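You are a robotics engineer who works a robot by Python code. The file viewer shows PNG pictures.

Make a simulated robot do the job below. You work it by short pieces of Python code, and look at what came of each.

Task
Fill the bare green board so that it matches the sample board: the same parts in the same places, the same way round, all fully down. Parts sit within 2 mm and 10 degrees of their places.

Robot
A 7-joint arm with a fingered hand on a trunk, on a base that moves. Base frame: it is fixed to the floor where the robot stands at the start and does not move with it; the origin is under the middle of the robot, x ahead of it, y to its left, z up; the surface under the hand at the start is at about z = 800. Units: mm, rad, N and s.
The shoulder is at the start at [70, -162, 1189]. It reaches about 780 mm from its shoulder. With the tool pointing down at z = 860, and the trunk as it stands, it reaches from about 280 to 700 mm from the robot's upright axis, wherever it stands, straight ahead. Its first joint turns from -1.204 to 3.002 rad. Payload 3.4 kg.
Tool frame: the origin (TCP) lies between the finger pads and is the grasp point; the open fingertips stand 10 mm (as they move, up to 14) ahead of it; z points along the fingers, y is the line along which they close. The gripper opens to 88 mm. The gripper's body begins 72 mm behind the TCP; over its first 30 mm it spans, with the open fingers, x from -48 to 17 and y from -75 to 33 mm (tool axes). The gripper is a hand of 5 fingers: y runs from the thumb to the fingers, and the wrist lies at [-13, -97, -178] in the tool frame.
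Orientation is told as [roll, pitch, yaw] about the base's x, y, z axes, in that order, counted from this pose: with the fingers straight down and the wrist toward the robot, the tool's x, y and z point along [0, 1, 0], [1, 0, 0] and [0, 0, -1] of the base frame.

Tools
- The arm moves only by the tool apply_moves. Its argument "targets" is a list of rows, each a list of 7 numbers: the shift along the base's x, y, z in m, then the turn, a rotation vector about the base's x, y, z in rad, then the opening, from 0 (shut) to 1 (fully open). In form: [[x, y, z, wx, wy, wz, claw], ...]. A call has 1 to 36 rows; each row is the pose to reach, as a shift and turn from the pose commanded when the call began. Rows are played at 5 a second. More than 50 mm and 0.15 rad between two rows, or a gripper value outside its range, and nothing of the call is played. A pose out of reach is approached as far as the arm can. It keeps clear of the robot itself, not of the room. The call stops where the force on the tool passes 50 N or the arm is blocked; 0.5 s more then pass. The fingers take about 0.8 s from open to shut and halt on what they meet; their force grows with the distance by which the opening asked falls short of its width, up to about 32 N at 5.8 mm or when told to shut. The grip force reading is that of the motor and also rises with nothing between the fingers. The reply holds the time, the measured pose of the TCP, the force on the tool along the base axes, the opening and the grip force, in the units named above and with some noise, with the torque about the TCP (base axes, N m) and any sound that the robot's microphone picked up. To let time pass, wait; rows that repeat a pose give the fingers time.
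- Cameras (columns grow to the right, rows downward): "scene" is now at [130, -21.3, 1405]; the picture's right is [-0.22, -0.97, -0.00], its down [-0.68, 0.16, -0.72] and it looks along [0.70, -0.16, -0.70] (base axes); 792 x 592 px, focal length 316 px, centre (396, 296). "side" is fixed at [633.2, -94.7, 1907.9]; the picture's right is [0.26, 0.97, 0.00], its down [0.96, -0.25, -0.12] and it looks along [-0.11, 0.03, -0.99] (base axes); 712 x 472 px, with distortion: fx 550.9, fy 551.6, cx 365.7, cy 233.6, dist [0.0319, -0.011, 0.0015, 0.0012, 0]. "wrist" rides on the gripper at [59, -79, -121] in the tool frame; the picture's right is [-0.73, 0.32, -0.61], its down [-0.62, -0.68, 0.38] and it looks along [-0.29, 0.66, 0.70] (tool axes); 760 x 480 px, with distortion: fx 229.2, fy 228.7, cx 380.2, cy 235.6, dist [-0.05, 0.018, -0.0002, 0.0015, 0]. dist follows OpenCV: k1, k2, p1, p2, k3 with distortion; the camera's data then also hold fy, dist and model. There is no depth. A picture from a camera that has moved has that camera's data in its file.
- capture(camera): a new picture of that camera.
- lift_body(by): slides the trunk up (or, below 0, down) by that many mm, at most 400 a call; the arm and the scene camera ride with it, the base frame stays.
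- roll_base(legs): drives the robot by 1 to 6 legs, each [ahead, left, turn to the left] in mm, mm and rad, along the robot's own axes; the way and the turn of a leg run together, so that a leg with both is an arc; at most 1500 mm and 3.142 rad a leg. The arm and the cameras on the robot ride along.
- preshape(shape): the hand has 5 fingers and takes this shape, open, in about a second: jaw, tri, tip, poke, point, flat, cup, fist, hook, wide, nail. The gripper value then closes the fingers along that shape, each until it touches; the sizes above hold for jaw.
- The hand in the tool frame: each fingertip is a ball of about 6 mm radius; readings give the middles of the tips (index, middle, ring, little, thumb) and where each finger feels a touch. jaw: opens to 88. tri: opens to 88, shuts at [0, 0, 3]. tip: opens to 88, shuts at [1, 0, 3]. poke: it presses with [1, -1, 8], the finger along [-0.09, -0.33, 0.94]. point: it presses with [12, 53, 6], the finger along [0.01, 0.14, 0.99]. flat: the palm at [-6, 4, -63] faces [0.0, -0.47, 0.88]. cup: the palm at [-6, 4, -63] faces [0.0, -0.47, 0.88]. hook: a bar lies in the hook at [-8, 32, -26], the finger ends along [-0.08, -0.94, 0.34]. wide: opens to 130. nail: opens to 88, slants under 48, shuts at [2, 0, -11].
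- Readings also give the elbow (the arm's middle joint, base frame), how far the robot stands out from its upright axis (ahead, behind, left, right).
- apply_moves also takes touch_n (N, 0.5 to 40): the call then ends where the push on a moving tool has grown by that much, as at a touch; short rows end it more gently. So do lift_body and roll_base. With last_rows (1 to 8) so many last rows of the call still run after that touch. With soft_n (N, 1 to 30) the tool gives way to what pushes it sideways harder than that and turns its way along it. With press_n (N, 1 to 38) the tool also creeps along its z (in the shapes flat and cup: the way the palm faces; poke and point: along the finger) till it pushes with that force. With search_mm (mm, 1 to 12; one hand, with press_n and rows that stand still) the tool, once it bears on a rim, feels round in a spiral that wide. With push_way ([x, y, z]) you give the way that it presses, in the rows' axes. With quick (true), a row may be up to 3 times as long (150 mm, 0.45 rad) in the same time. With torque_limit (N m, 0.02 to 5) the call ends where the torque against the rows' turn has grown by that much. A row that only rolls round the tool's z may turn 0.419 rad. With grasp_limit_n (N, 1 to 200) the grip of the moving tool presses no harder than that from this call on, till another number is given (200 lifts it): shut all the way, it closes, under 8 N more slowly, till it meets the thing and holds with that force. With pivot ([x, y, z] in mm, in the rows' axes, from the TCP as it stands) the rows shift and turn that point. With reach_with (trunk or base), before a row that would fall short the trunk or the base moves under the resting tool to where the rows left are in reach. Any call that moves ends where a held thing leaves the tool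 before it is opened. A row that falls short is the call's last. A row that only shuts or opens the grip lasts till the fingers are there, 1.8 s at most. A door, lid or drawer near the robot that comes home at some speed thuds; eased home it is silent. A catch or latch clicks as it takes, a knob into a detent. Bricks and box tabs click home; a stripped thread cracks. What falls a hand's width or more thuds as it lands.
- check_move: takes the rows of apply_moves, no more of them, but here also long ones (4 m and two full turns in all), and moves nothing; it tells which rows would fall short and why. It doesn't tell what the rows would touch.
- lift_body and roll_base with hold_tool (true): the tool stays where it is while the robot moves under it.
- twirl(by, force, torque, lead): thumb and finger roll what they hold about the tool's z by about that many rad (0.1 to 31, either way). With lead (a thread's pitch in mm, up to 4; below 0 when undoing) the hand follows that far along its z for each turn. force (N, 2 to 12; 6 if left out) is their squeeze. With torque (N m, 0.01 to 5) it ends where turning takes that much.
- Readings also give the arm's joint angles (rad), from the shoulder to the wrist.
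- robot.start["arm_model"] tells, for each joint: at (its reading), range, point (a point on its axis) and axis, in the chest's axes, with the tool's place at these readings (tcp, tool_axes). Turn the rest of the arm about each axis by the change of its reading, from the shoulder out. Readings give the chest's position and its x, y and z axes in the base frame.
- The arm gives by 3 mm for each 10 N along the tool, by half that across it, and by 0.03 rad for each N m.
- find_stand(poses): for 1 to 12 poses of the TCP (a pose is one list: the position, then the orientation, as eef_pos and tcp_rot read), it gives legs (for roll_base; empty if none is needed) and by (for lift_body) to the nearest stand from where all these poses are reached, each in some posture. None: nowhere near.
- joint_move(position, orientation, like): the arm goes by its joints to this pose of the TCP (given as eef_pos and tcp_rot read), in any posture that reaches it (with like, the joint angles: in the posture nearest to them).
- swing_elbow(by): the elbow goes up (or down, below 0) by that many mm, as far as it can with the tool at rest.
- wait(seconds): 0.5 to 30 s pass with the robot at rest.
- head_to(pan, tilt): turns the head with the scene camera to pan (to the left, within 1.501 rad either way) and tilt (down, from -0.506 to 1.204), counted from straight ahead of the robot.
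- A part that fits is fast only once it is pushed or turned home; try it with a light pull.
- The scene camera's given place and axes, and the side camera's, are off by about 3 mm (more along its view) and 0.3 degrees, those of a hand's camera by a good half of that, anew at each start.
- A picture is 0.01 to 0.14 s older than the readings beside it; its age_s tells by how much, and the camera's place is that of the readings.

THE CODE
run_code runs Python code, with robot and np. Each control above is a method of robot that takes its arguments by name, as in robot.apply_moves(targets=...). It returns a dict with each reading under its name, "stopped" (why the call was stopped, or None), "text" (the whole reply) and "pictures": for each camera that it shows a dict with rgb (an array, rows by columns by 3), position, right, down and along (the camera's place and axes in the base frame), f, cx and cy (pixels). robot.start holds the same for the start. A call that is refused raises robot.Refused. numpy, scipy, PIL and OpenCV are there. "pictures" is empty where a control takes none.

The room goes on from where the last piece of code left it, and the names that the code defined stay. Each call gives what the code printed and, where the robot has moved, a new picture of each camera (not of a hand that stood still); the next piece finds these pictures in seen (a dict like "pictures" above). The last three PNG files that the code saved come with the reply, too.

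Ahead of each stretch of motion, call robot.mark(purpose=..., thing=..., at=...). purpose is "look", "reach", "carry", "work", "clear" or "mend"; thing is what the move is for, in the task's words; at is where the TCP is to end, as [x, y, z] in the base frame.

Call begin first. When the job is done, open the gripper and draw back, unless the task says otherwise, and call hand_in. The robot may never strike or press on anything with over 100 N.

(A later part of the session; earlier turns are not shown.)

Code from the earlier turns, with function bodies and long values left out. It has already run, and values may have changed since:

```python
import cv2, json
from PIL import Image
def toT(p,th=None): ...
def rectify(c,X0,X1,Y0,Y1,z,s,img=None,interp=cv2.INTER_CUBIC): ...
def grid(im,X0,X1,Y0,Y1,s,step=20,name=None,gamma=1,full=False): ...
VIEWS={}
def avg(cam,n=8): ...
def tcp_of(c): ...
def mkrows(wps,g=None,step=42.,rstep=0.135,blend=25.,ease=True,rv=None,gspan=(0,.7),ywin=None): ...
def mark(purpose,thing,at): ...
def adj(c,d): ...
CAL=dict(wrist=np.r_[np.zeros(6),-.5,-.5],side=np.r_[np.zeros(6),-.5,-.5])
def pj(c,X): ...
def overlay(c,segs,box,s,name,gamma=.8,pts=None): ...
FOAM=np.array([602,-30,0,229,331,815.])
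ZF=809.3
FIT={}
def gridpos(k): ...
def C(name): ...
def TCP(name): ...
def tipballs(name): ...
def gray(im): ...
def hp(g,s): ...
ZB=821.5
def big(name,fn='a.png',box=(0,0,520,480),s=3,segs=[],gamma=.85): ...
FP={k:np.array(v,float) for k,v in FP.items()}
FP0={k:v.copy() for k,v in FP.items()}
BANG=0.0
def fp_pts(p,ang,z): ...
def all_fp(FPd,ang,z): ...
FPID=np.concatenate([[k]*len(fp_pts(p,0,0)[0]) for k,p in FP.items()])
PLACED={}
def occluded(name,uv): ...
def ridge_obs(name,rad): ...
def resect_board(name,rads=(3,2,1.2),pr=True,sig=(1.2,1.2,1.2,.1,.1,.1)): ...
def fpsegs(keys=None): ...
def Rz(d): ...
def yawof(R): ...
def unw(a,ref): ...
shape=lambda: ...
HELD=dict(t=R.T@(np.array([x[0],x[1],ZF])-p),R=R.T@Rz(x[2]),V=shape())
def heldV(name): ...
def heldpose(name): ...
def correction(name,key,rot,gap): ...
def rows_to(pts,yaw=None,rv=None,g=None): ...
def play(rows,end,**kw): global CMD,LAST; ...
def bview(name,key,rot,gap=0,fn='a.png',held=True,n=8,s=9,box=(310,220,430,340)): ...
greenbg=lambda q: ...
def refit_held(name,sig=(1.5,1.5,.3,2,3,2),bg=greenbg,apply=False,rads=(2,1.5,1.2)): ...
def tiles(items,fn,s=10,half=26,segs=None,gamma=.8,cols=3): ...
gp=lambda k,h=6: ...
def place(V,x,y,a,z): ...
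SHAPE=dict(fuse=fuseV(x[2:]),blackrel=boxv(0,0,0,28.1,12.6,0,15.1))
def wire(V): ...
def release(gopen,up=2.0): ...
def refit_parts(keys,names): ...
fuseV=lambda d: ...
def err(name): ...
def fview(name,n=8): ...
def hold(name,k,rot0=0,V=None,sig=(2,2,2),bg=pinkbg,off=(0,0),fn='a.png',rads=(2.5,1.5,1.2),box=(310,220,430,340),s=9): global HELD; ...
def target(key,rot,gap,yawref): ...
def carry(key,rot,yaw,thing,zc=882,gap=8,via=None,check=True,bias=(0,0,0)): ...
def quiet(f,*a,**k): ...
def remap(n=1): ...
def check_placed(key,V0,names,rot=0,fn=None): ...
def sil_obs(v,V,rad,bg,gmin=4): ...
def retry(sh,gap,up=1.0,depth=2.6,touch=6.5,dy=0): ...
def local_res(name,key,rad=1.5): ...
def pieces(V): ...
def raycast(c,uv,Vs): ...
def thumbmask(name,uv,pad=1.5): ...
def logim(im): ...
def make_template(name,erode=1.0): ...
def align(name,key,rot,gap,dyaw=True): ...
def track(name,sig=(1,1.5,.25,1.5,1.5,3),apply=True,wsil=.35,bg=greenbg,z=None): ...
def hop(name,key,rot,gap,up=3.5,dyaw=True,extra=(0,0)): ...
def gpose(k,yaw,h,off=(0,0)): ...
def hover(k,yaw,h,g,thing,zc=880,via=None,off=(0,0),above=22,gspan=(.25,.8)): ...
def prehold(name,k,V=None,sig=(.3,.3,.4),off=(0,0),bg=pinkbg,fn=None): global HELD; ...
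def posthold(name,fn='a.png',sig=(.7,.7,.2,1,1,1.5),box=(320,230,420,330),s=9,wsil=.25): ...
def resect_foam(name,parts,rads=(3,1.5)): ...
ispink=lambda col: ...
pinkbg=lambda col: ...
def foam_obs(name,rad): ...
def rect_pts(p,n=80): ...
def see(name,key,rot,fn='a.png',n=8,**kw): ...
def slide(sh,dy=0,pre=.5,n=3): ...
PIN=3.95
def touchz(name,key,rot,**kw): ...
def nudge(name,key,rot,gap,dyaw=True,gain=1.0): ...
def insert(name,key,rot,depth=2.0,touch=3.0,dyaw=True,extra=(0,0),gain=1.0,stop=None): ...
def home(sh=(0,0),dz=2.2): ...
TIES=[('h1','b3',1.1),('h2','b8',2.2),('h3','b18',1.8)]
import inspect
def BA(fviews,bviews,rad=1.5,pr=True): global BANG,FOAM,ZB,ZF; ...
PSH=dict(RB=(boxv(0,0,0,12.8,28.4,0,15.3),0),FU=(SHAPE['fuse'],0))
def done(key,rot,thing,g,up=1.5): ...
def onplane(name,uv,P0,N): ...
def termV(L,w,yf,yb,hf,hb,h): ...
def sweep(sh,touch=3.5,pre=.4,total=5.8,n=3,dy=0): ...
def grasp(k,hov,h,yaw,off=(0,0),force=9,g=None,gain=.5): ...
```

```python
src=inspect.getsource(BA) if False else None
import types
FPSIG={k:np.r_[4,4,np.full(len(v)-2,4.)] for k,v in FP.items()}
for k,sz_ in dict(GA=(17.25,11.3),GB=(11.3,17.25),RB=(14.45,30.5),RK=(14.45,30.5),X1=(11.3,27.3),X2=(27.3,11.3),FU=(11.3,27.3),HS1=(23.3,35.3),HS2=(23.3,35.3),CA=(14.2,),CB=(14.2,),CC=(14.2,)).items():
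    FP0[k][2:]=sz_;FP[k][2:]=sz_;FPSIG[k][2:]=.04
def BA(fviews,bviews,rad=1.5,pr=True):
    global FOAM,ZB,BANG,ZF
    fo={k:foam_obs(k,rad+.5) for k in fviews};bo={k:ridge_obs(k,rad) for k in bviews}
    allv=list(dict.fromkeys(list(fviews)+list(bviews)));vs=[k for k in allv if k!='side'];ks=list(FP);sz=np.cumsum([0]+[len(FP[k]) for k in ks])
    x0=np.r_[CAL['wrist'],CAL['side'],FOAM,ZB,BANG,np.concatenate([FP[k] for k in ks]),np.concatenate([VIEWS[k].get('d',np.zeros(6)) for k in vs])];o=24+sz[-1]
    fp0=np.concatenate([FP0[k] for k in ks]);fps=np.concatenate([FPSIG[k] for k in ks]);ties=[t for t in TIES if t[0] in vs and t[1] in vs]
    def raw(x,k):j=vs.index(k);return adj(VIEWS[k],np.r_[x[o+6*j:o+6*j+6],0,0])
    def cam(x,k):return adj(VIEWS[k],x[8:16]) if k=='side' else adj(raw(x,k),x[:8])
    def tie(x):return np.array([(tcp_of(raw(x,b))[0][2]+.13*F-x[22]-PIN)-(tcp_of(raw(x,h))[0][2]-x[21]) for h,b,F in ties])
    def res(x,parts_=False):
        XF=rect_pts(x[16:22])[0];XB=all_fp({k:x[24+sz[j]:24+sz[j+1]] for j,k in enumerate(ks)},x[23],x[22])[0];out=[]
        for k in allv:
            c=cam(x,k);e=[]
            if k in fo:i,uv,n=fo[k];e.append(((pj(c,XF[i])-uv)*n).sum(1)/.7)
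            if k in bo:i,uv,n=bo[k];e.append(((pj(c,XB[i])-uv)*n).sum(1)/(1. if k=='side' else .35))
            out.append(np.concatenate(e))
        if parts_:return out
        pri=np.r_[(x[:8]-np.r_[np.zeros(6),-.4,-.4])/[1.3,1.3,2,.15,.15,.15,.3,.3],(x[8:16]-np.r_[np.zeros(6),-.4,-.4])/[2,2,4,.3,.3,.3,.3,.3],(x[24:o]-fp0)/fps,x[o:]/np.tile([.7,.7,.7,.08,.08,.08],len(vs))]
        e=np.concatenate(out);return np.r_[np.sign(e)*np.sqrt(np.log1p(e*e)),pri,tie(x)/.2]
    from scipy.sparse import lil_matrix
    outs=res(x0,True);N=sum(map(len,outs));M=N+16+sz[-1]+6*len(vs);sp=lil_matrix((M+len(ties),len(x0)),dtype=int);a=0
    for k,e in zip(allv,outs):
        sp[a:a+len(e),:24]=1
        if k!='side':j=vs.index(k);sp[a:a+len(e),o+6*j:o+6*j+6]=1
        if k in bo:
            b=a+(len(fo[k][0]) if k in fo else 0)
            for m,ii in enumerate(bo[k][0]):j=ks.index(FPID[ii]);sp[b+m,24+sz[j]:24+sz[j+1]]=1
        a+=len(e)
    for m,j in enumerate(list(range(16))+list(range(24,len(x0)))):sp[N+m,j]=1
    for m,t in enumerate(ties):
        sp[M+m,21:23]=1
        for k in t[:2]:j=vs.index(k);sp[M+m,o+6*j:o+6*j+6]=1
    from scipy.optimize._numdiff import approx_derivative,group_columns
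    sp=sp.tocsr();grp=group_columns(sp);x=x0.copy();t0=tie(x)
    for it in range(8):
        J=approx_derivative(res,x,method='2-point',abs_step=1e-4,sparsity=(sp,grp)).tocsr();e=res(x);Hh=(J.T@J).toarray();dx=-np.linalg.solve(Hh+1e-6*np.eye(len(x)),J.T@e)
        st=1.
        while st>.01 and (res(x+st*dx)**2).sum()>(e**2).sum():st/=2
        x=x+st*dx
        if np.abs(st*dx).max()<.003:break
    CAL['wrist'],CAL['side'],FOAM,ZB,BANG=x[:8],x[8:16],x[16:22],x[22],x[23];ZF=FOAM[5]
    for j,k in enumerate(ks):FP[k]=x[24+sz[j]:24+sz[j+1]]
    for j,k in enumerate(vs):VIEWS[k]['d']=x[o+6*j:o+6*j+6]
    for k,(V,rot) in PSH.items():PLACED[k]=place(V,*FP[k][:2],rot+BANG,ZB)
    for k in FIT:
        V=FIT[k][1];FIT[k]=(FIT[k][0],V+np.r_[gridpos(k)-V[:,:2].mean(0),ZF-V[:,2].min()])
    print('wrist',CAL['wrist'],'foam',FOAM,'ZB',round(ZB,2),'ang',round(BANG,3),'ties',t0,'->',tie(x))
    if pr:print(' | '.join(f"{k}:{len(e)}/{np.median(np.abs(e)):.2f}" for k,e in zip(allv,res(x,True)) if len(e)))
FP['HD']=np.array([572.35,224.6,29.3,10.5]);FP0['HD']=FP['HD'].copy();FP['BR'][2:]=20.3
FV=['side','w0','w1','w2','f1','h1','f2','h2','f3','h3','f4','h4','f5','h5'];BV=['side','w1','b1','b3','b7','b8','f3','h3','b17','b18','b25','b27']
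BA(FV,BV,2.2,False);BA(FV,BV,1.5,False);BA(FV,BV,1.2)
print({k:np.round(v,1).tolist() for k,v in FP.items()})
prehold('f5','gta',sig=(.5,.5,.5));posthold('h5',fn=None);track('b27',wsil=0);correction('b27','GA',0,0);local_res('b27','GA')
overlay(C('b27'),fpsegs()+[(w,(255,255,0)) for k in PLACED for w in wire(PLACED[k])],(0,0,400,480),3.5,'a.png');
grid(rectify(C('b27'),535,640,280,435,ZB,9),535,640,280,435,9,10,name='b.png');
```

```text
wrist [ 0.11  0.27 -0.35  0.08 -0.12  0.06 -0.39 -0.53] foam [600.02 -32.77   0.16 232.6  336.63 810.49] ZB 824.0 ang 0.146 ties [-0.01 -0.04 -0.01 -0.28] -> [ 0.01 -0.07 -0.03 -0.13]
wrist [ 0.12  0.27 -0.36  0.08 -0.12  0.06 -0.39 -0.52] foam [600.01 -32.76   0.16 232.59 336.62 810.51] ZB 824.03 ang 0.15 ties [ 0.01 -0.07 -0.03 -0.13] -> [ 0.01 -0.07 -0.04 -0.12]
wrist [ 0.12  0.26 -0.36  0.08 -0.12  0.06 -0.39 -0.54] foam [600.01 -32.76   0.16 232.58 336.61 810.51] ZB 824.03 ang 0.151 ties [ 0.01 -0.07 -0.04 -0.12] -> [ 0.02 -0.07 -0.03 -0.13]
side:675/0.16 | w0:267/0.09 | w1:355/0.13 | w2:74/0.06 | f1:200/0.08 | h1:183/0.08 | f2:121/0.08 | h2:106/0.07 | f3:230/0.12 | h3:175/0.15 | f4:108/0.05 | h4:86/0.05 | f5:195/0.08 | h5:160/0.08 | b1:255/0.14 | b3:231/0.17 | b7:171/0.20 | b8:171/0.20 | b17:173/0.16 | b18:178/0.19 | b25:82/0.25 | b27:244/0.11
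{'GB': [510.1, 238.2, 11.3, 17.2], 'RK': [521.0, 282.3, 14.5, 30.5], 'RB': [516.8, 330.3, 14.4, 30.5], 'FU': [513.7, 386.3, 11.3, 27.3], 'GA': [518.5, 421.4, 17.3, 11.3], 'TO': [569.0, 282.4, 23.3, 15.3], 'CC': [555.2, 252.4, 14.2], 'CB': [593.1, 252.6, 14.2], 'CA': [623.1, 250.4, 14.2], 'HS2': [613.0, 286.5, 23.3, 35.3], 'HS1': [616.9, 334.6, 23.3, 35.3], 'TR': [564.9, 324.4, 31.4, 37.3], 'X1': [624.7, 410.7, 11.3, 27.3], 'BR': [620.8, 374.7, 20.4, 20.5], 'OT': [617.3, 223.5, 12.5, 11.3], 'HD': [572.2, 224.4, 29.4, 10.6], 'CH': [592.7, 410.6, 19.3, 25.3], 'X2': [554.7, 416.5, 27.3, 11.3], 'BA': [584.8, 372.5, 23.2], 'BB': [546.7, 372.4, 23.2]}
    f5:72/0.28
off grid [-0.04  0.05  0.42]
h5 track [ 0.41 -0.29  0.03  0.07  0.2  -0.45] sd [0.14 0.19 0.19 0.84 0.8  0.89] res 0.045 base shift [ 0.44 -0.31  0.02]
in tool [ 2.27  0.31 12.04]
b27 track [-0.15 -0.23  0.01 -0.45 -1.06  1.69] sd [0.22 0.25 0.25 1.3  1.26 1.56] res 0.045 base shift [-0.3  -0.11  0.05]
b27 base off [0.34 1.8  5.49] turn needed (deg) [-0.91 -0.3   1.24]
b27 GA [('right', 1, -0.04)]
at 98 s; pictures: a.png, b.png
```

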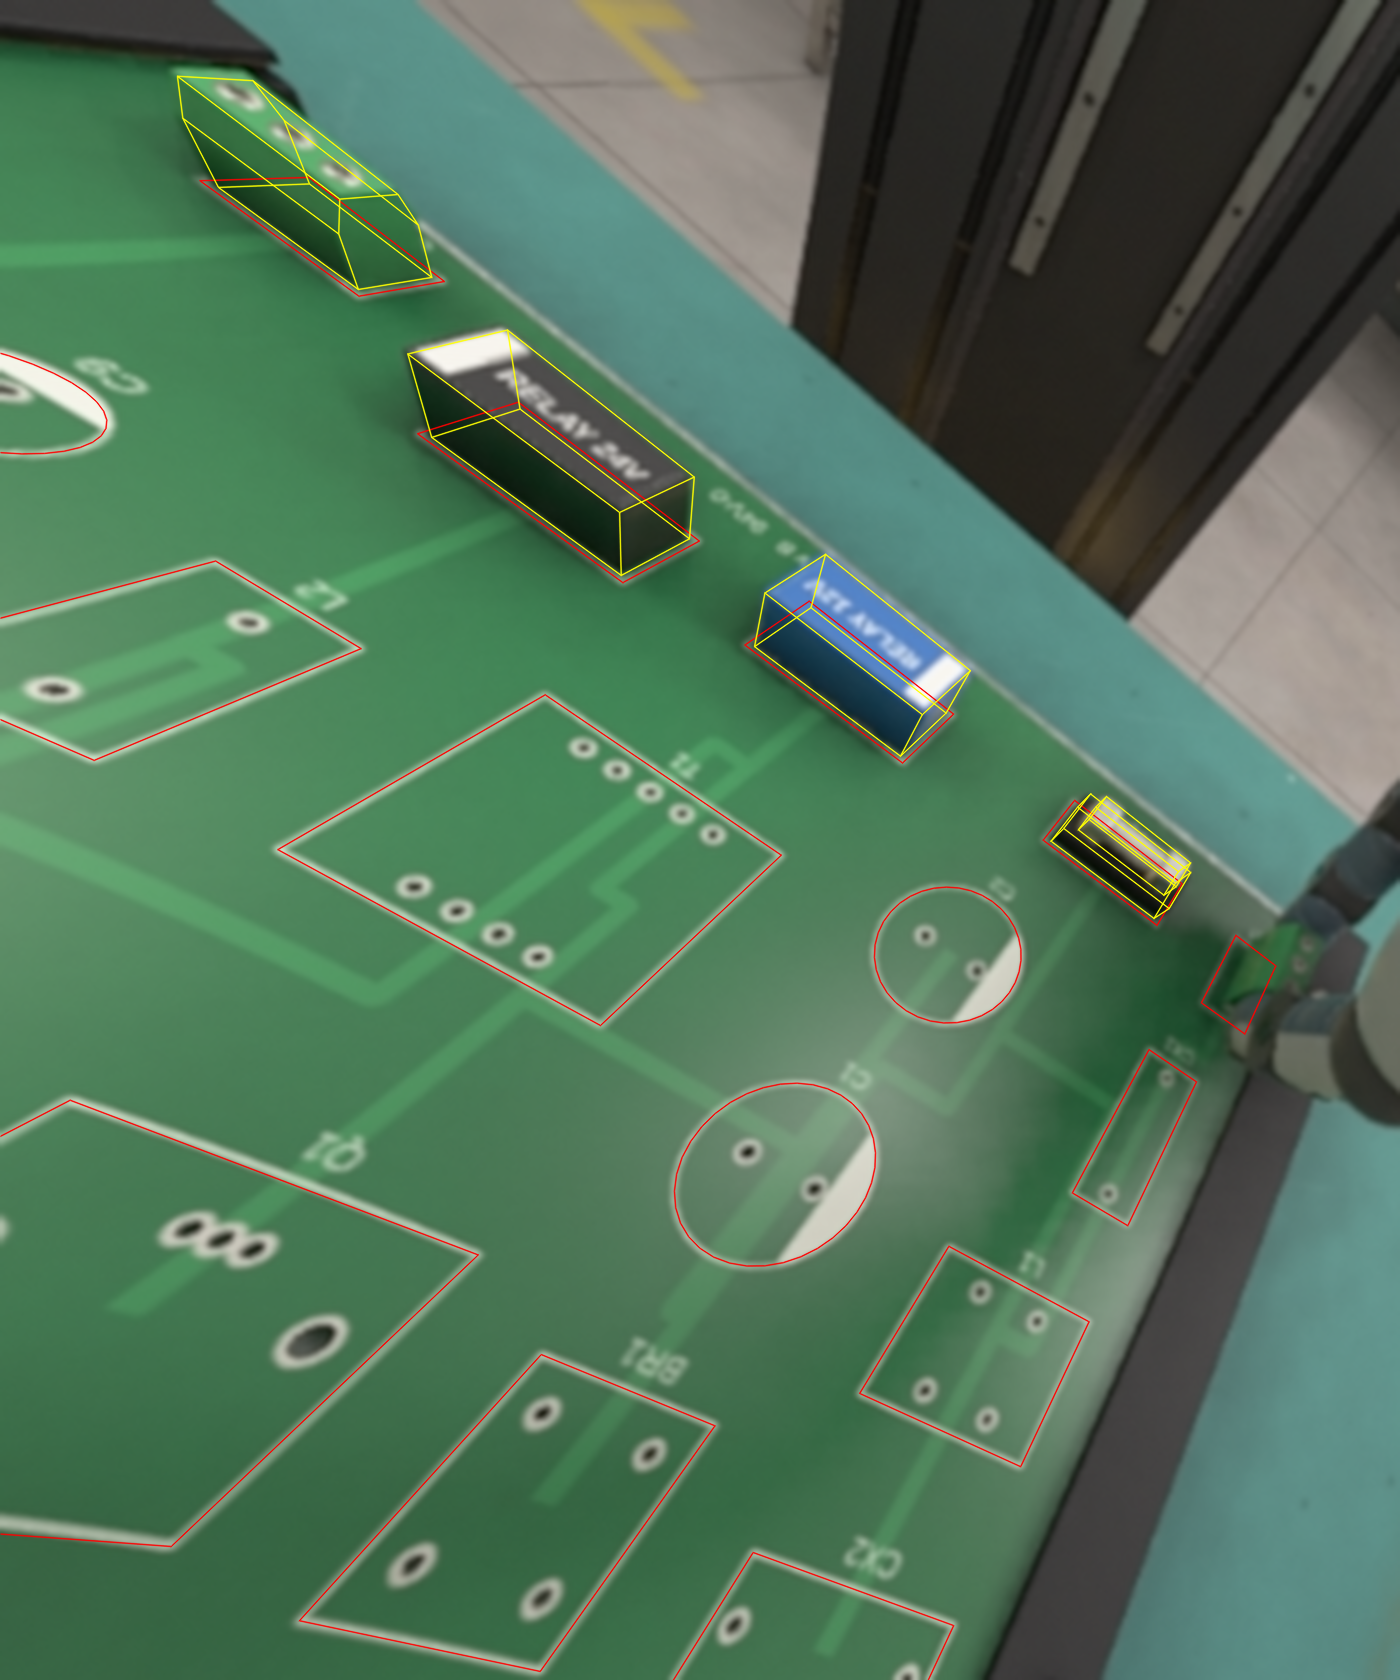

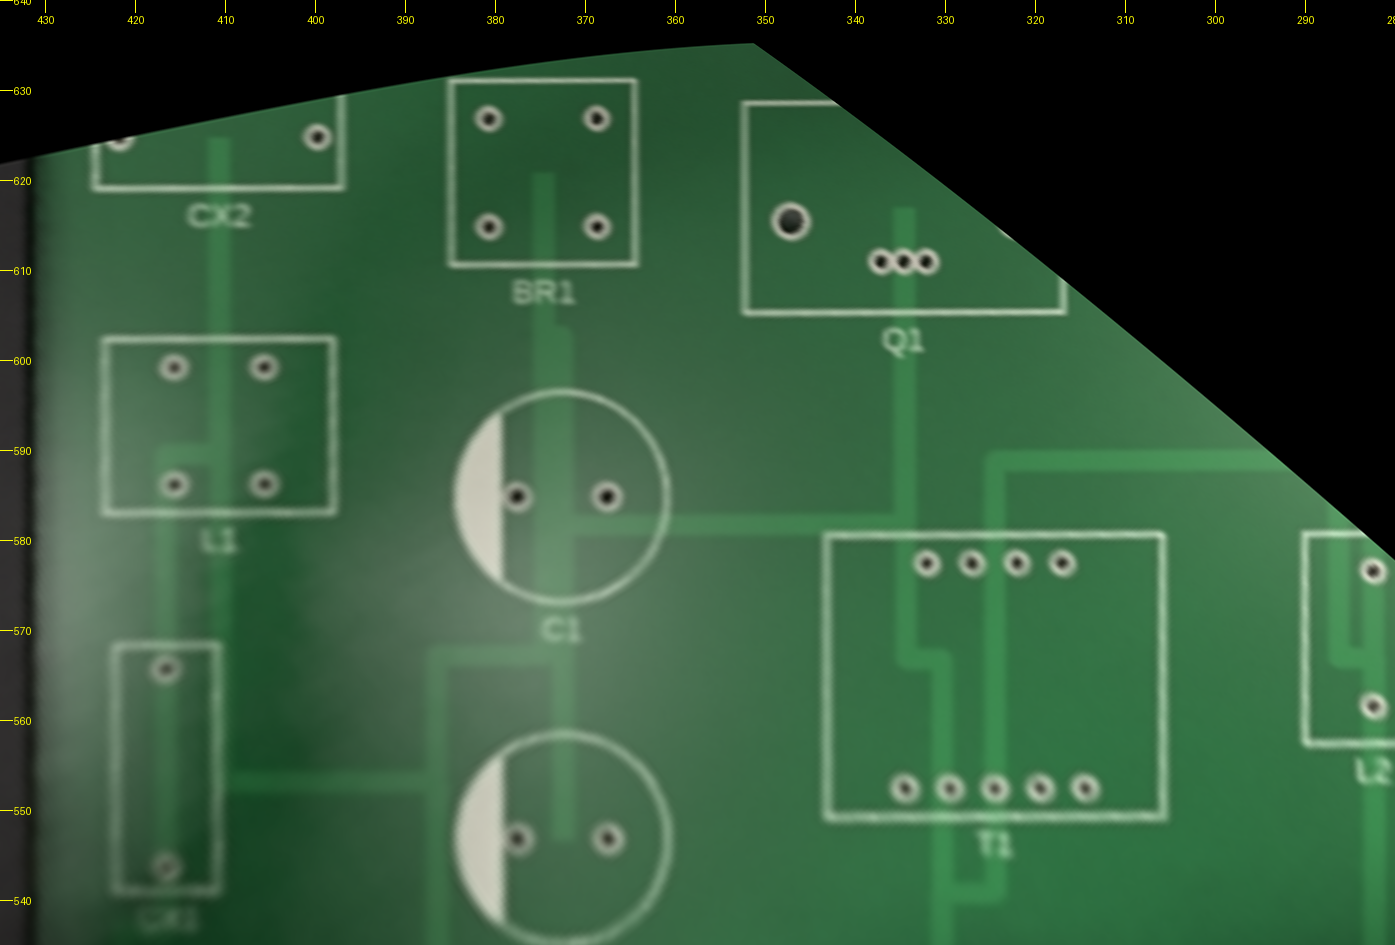

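```python
s_=avg('side',6);Image.fromarray(np.clip(cv2.resize(s_['rgb'],None,fx=2,fy=2,interpolation=cv2.INTER_CUBIC),0,255).astype(np.uint8)).save('side.png')
overlay(C('b27'),wire(heldV('b27'))+[(q,(255,255,0)) for q in fpsegs(list(FP))],(200,120,560,420),4,'a.png',.7)
correction('b27','GA',0,0)
print(robot.start.keys())
import glob;print(glob.glob('*.png'))
```

```text
b27 base off [0.34 1.8  5.49] turn needed (deg) [-0.91 -0.3   1.24]
dict_keys(['stopped', 'text', 'time_s', 'eef_pos', 'tcp_rot', 'ft_force', 'moment', 'opening', 'grasp_force', 'shape', 'fingertips', 'joint angles', 'elbow', 'trunk travel left (down, up)', 'robot x, y, heading', 'stands out', 'chest position', 'chest axes', 'head pan, tilt', 'pictures', 'arm_model'])
['a.png', 'c.png', 'side.png', 'b.png']
at 98 s; pictures: side.png, a.png
```

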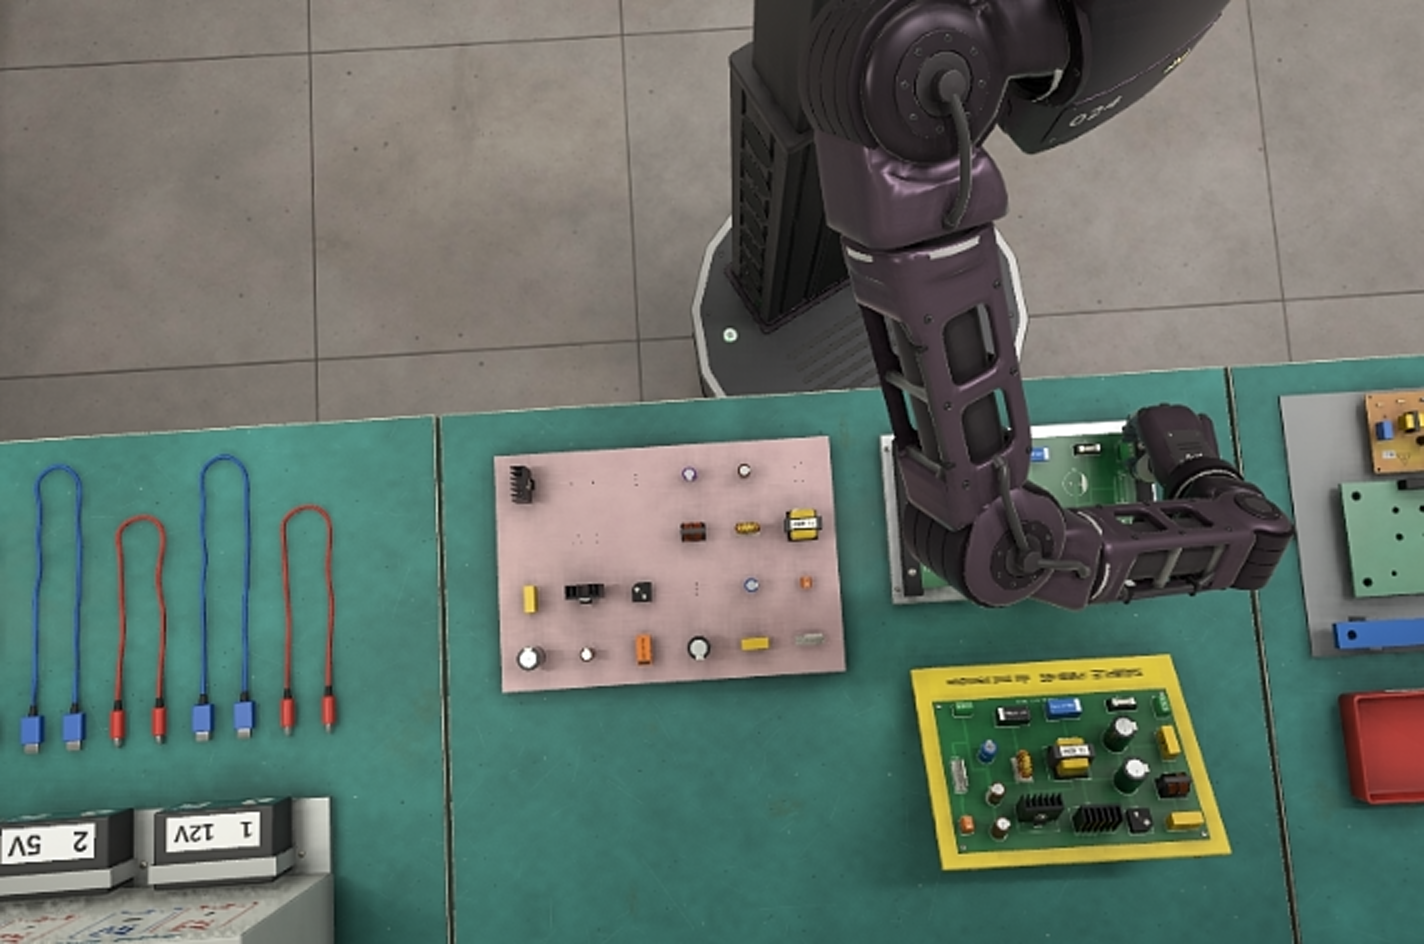

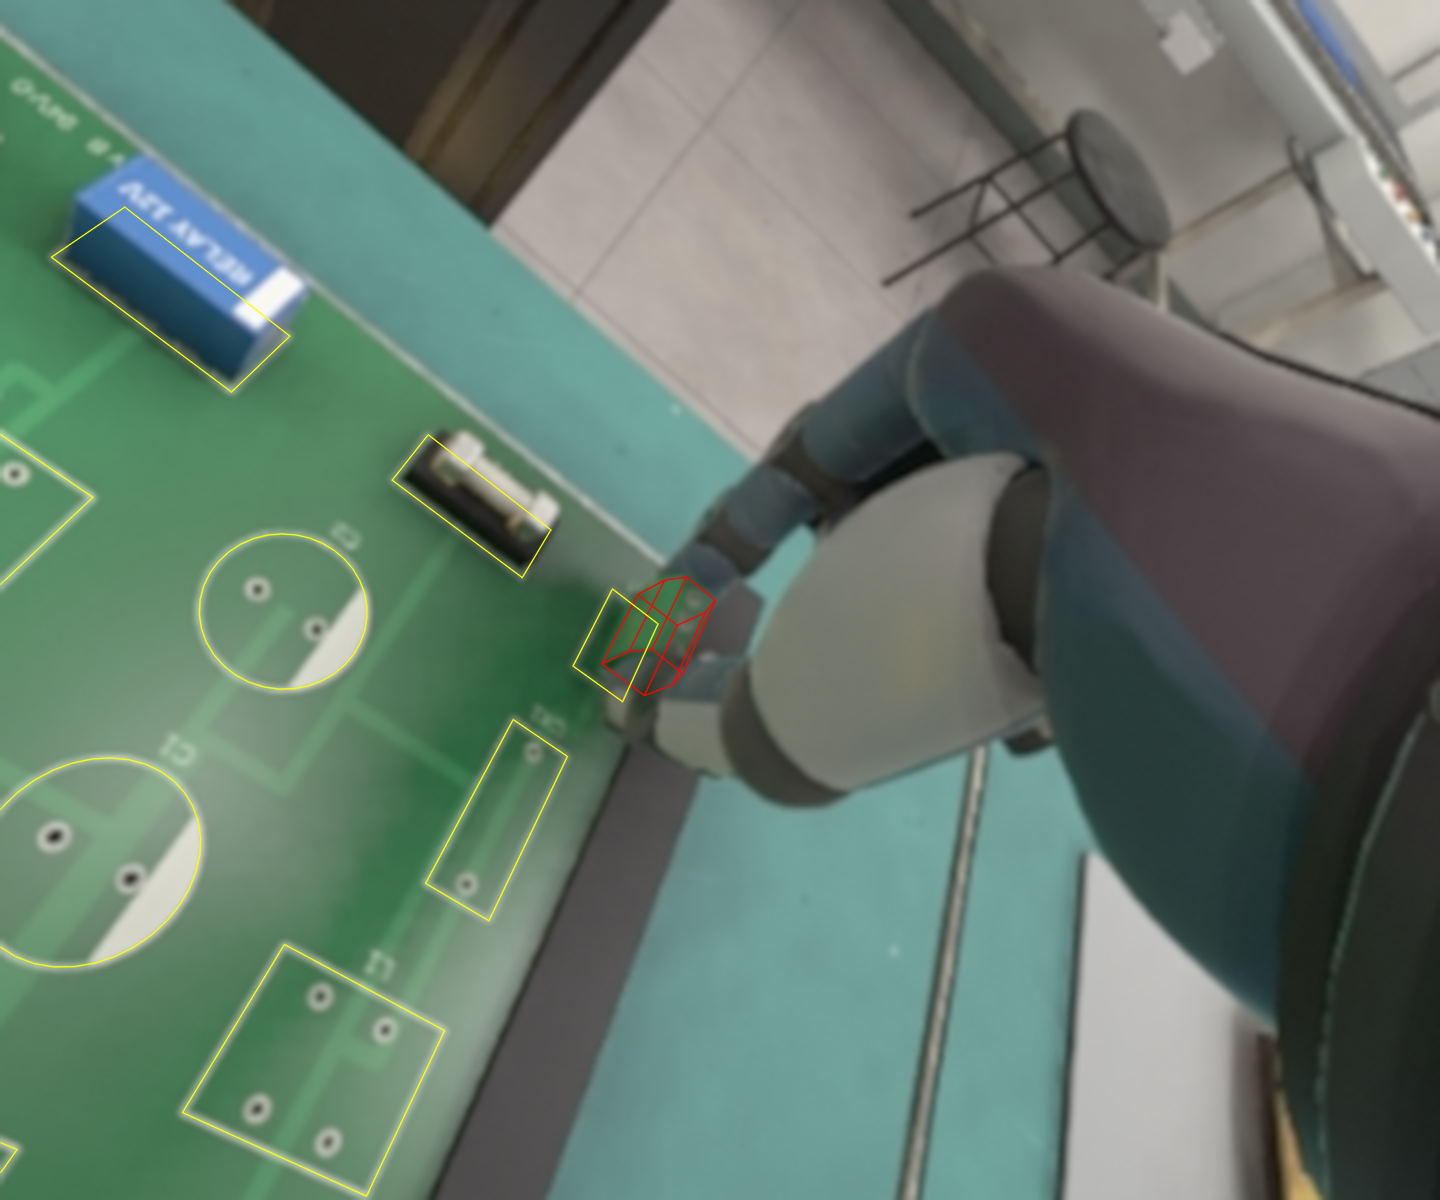

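```python
mark('carry','second green terminal',(*FP['GA'][:2],836))
nudge('b27','GA',0,4.9)
see('b28','GA',0,wsil=0)
```

```text
pins off [0.33 1.85 5.49] shift [-0.37 -1.85] 1.24
t 99.6 stop None eef [520.04 421.27 842.  ] F [-0.1  -1.04  0.3 ] M [0.03, -0.02, 0.02] open 8.1 gf 4.9 tips [0.9, 11.4, 4.0] [1.1, -12.0, 3.0] q [0.951, 0.286, -1.695, 1.243, 1.763, -1.204, -1.836] cz 1323.7
   > touch: [[0.9, 8.2, 3.6], -, -, -, [0.7, -8.1, 3.4]]
   > joints allow a turn about the tool's z of: [3.142, -2.094]
b28 tcp [520.45 422.85 841.05] [  -0.21   -0.24 -179.01] cmd [518.9 422.  842.4] 181.01176268701408
b28 d [ 0.29 -0.62  0.42  0.02 -0.03  0.01] n 254 med 0.04 tcp [519.68 422.87 841.2 ]
b28 track [-0.12 -0.09  0.02 -0.15 -1.51  2.8 ] sd [0.21 0.25 0.25 1.31 1.21 1.54] res 0.04 base shift [-0.34  0.04  0.08]
b28 base off [ 0.77 -0.37  5.05] turn needed (deg) [-1.36 -0.16  1.35]
arm err [ 0.78  0.88 -1.2  -0.04]
at 100 s; pictures: scene, wrist, side, a.png
```

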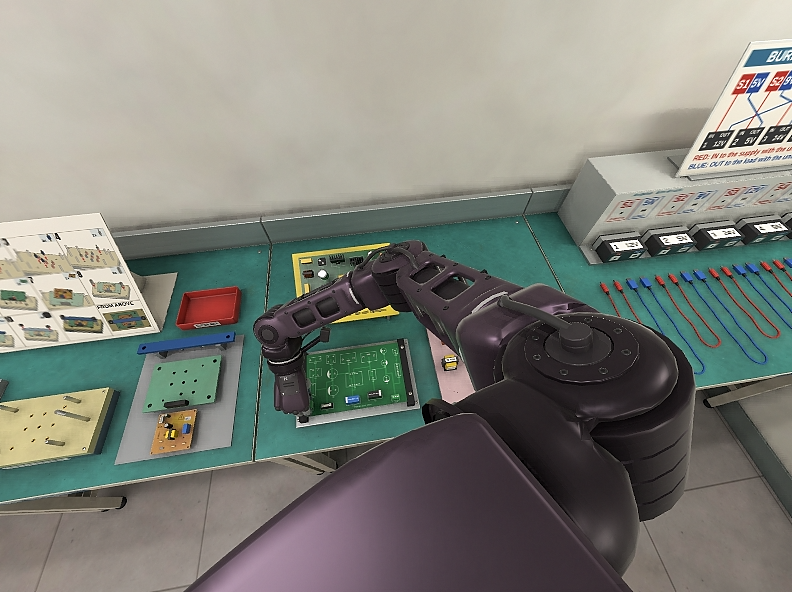

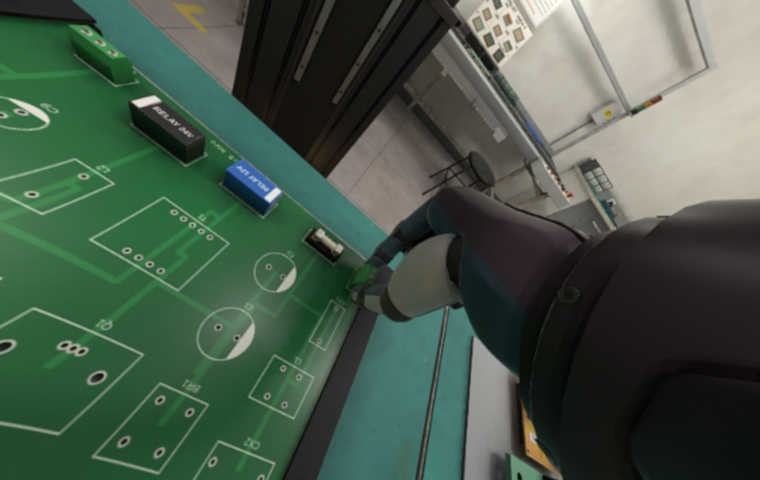

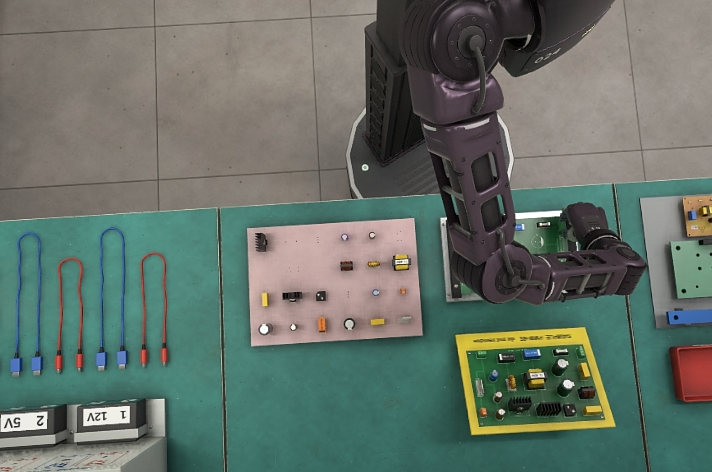

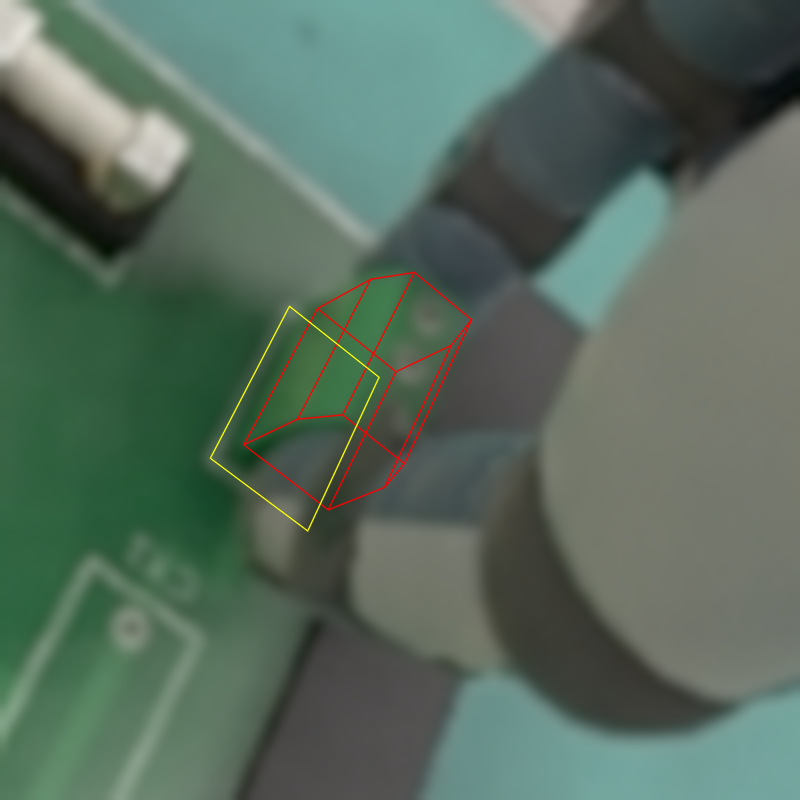

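```python
mark('work','second green terminal',(*FP['GA'][:2],836))
insert('b28','GA',0,touch=3,extra=(0.1,-.35),depth=1.5)
see('b29','GA',0,wsil=0)
```

```text
pins off [ 0.76 -0.3   5.05] dyaw 1.35 shift [-0.71 -0.04]
t 101.6 stop stopped in row 7: the force on the tool changed by as much as was asked; the commanded pose now lies on the row's line, as far along as the tool got eef [517.47 422.89 840.6 ] F [0.41 0.49 2.3 ] M [0.01, 0.04, 0.0] open 8.2 gf 5.8 tips [0.9, 11.4, 4.0] [1.6, -13.1, 3.5] q [0.949, 0.278, -1.698, 1.234, 1.758, -1.213, -1.85] cz 1323.7
   > touch: [[1.3, 7.4, 4.8], -, -, -, [0.3, -8.1, 3.8]]
   > joints allow a turn about the tool's z of: [3.142, -2.094]
   > stopped in row 7: the force on the tool changed by as much as was asked; the commanded pose now lies on the row's line, as far along as the tool got
b29 tcp [518.42 422.49 839.88] [  -0.21   -0.04 -177.84] cmd [518.19 421.96 839.91] 182.3609613951661
b29 d [ 0.23  0.46  0.24 -0.02 -0.05  0.05] n 251 med 0.036 tcp [518.38 423.1  839.79]
b29 track [-0.5  -0.28  0.01 -0.3  -1.76  2.12] sd [0.18 0.24 0.25 1.19 1.1  1.  ] res 0.036 base shift [-0.75 -0.16  0.08]
b29 base off [-0.28  0.26  3.63] turn needed (deg) [-1.64 -0.15 -0.55]
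arm err [ 0.19  1.14 -0.24 -0.17]
at 102 s; pictures: scene, wrist, side, a.png
```

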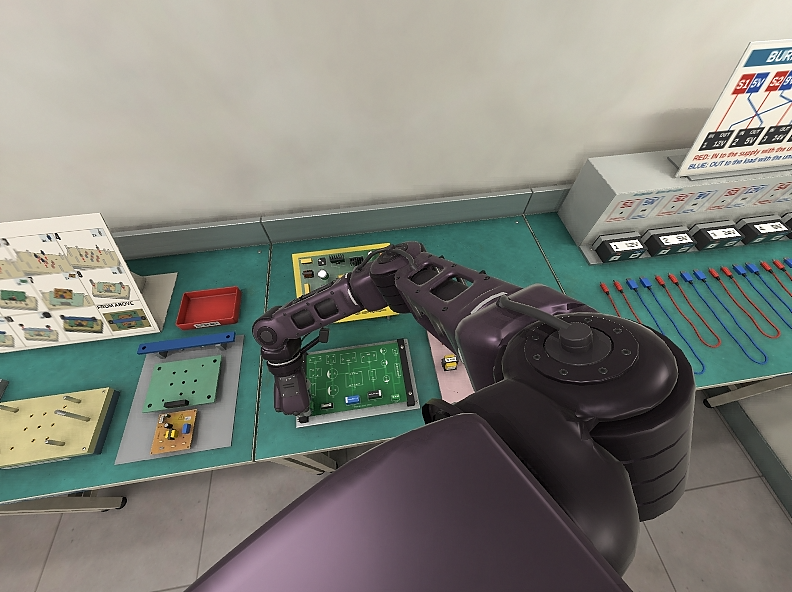

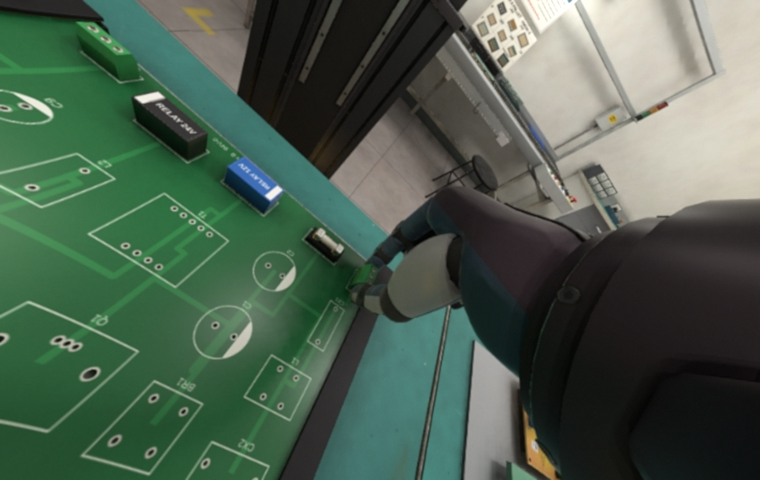

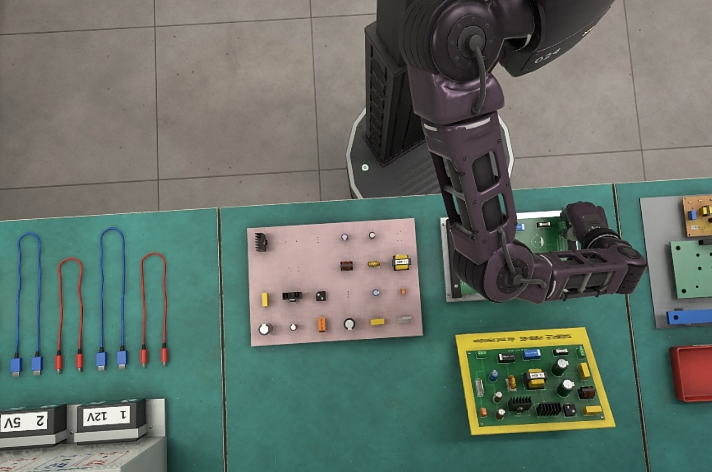

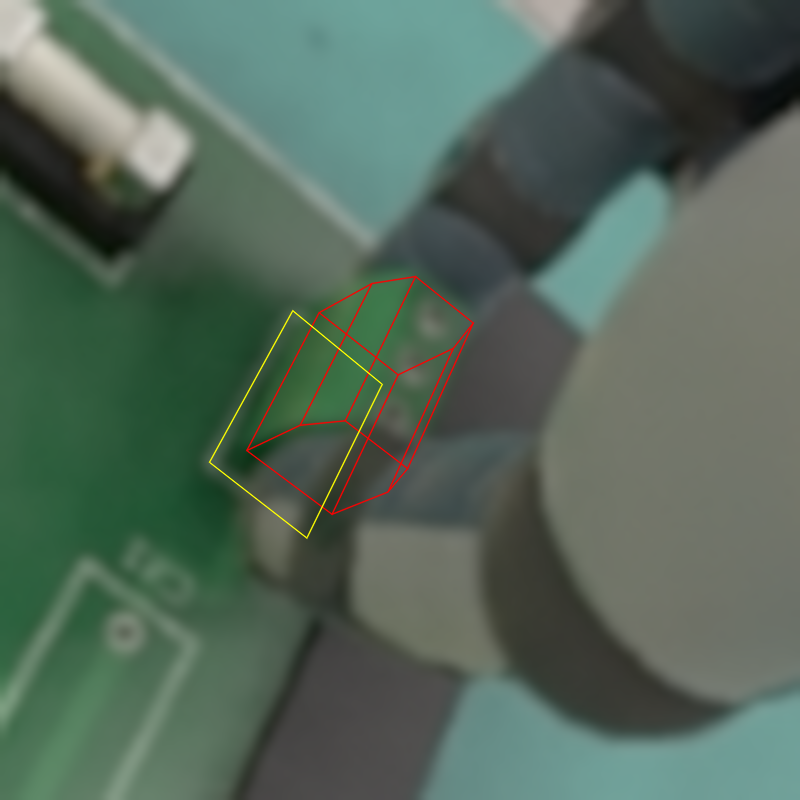

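```python
print([k for k in VIEWS])
def rectset(names,X0,X1,Y0,Y1,s,fn,z=None,cols=4,marks=[],gamma=.7):
    ims=[]
    for nme in names:
        im=rectify(C(nme),X0,X1,Y0,Y1,ZB if z is None else z,s,interp=cv2.INTER_LANCZOS4)
        im=np.ascontiguousarray((255*(np.clip(im,0,255)/255)**gamma).astype(np.uint8))
        for (x,y) in marks:
            cv2.drawMarker(im,(int(round((Y1-y)*s-.5)),int(round((X1-x)*s-.5))),(255,0,0),cv2.MARKER_CROSS,7,1)
        cv2.putText(im,nme,(4,16),0,.55,(255,255,0),1);ims.append(im)
    while len(ims)%cols:ims.append(ims[0]*0)
    Image.fromarray(np.vstack([np.hstack(ims[i:i+cols]) for i in range(0,len(ims),cols)])).save(fn)
x,y=FP['GA'][:2]
mk=[(x+i*8.625,y+j*5.65) for i in(-1,1) for j in(-1,1)]+[(x+i*5,y) for i in(-1,0,1)]
rectset(['w1','b1','b3','b7','b8','b9','b12','b16','b17','b27','b28','b29'],x-14,x+14,y-12,y+12,13,'a.png',marks=mk)
for n_ in ['w1','b1','b3','b7','b8','b9','b12','b16','b17']: print(n_,TCP(n_)[0],round(yawof(TCP(n_)[1]),1),toT(C(n_)['position']))
```

```text
['w0', 'w1', 'w2', 'w3', 'f1', 'side', 'g1', 'h1', 'b1', 'b2', 'b3', 'b4', 'b5', 'b6', 'f2', 'h2', 'b7', 'b8', 'b9', 'b10', 'b11', 'b12', 'b13', 'b14', 'b15', 'b16', 'f3', 'h3', 'b17', 'b18', 'b19', 'b20', 'b21', 'b22', 'b23', 'f4', 'h4', 'b24', 'b25', 'b26', 'f5', 'h5', 'b27', 'b28', 'b29']
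w1 [ 735.12   71.75 1058.18] 28.6 [ 637.63   85.41 1179.07]
b1 [518.41 329.93 853.65] 90.2 [460.09 250.87 974.7 ]
b3 [515.6  328.68 840.51] 89.6 [456.05 250.31 961.41]
b7 [514.3  387.21 842.99] 89.2 [454.05 308.5  963.32]
b8 [514.64 386.81 839.95] 89.6 [455.12 307.65 960.35]
b9 [514.07 385.66 839.22] 89.6 [454.17 306.17 959.21]
b12 [513.53 388.37 838.22] 93.3 [459.32 305.75 958.81]
b16 [512.26 386.85 834.93] 89.2 [452.15 308.25 955.41]
b17 [522.77 282.53 844.14] 90.8 [464.7  202.67 964.79]
at 102 s; pictures: a.png
```

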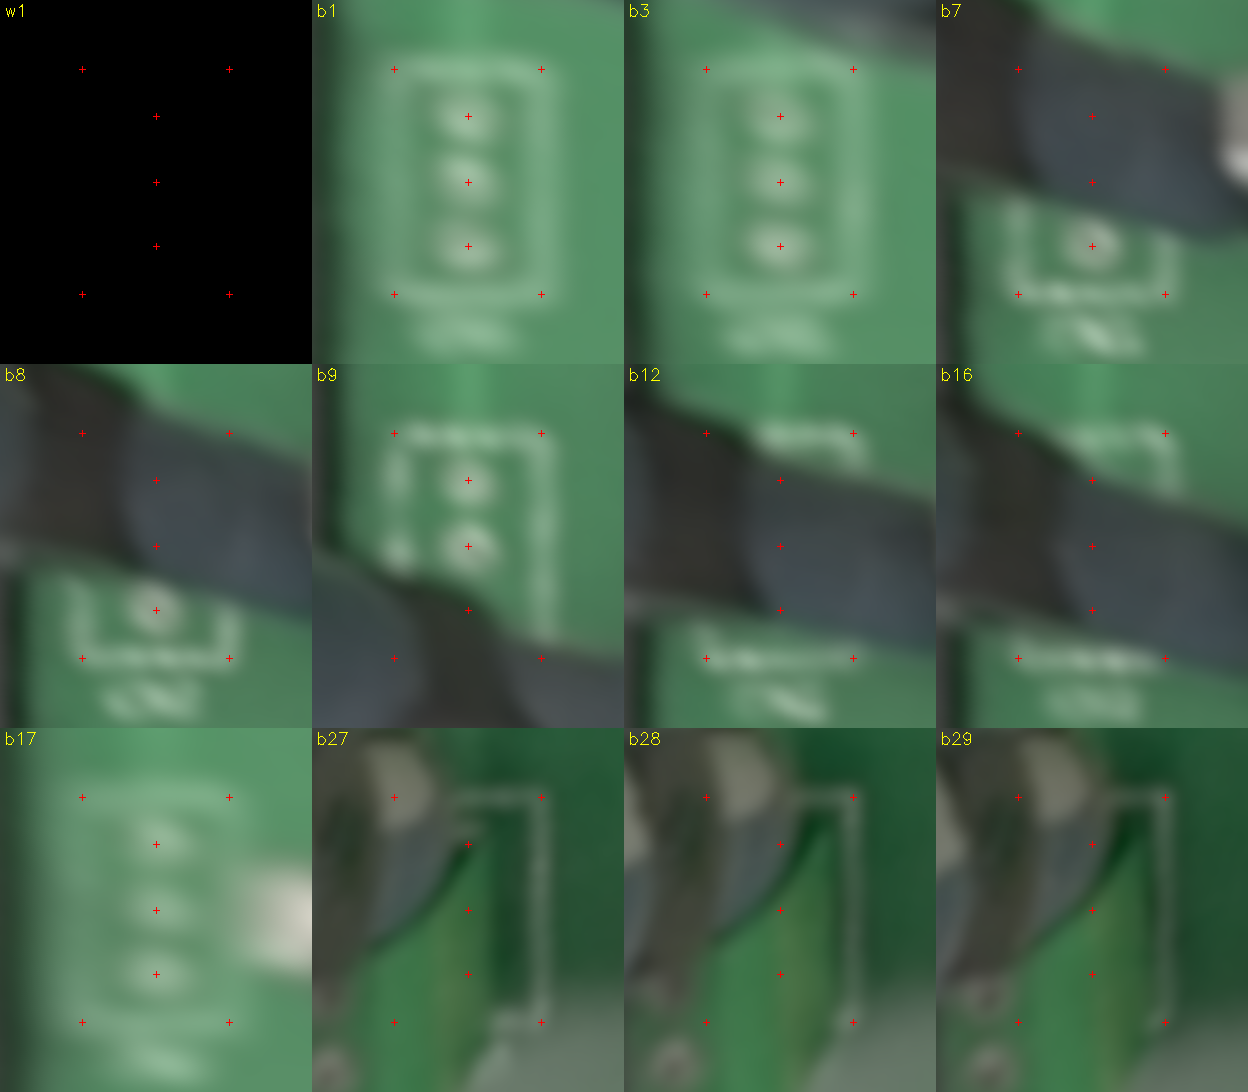

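```python
print(SHAPE['gta'], HELD['world'], gridpos('gta'), HELD['t'],HELD['t0'])
def rect1(nme,cx,cy,z,s=16,h=12,marks=[],gamma=.6,lab=''):
    im=rectify(C(nme),cx-h,cx+h,cy-h,cy+h,z,s,interp=cv2.INTER_LANCZOS4)
    im=np.ascontiguousarray((255*(np.clip(im,0,255)/255)**gamma).astype(np.uint8))
    for (x,y) in marks:
        cv2.drawMarker(im,(int(round((h-y)*s-.5)),int(round((h-x)*s-.5))),(255,0,0),cv2.MARKER_CROSS,7,1)
    cv2.putText(im,nme+' '+lab,(4,16),0,.55,(255,255,0),1);return im
def sheet(ims,fn,cols=3):
    ims=list(ims)
    while len(ims)%cols:ims.append(ims[0]*0)
    Image.fromarray(np.vstack([np.hstack(ims[i:i+cols]) for i in range(0,len(ims),cols)])).save(fn)
V=SHAPE['gta'];h_=V[:,2].max();w_=V[:,1].max();L_=V[:,0].max()
mb=[(i*L_,j*w_) for i in(-1,0,1) for j in(-1,1)];mt=[(i*5,0) for i in(-1,0,1)]
g_=gridpos('gta');x,y=FP['GA'][:2]
sheet([rect1('f5',*g_,ZF,marks=mb,lab='base'),rect1('h5',*g_,ZF,marks=mb,lab='base'),rect1('b29',x,y,ZB+3.9,marks=mb,lab='base'),
       rect1('f5',*g_,ZF+h_,marks=mt,lab='top'),rect1('h5',*g_,ZF+h_,marks=mt,lab='top'),rect1('b29',x,y,ZB+3.9+h_,marks=mt,lab='top')],'a.png')
touchz('b29','GA',0,wsil=0)
```

```text
[[-7.7  -4.8   0.  ]
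 [-7.7   4.8   0.  ]
 [-7.7   4.8   8.7 ]
 [-7.7   3.35 13.5 ]
 [-7.7  -3.35 13.5 ]
 [-7.7  -4.8   8.7 ]
 [ 7.7  -4.8   0.  ]
 [ 7.7   4.8   0.  ]
 [ 7.7   4.8   8.7 ]
 [ 7.7   3.35 13.5 ]
 [ 7.7  -3.35 13.5 ]
 [ 7.7  -4.8   8.7 ]] [628.    -5.53   0.58] [628.03  -5.58] [ 1.52  0.15 12.11] [ 2.27  0.31 12.04]
b29 track [-0.38 -0.43 -0.24 -0.3  -1.77  2.08] sd [0.15 0.18 0.1  1.19 1.11 1.01] res 0.036 base shift [-0.63 -0.31 -0.17]
b29 track [-0.38 -0.43 -0.24 -0.3  -1.77  2.09] sd [0.15 0.18 0.1  1.19 1.11 1.01] res 0.037 base shift [-0.63 -0.31 -0.17]
b29 base off [-0.12  0.15  3.88] turn needed (deg) [-1.66 -0.16 -0.58]
at 102 s; pictures: a.png
```

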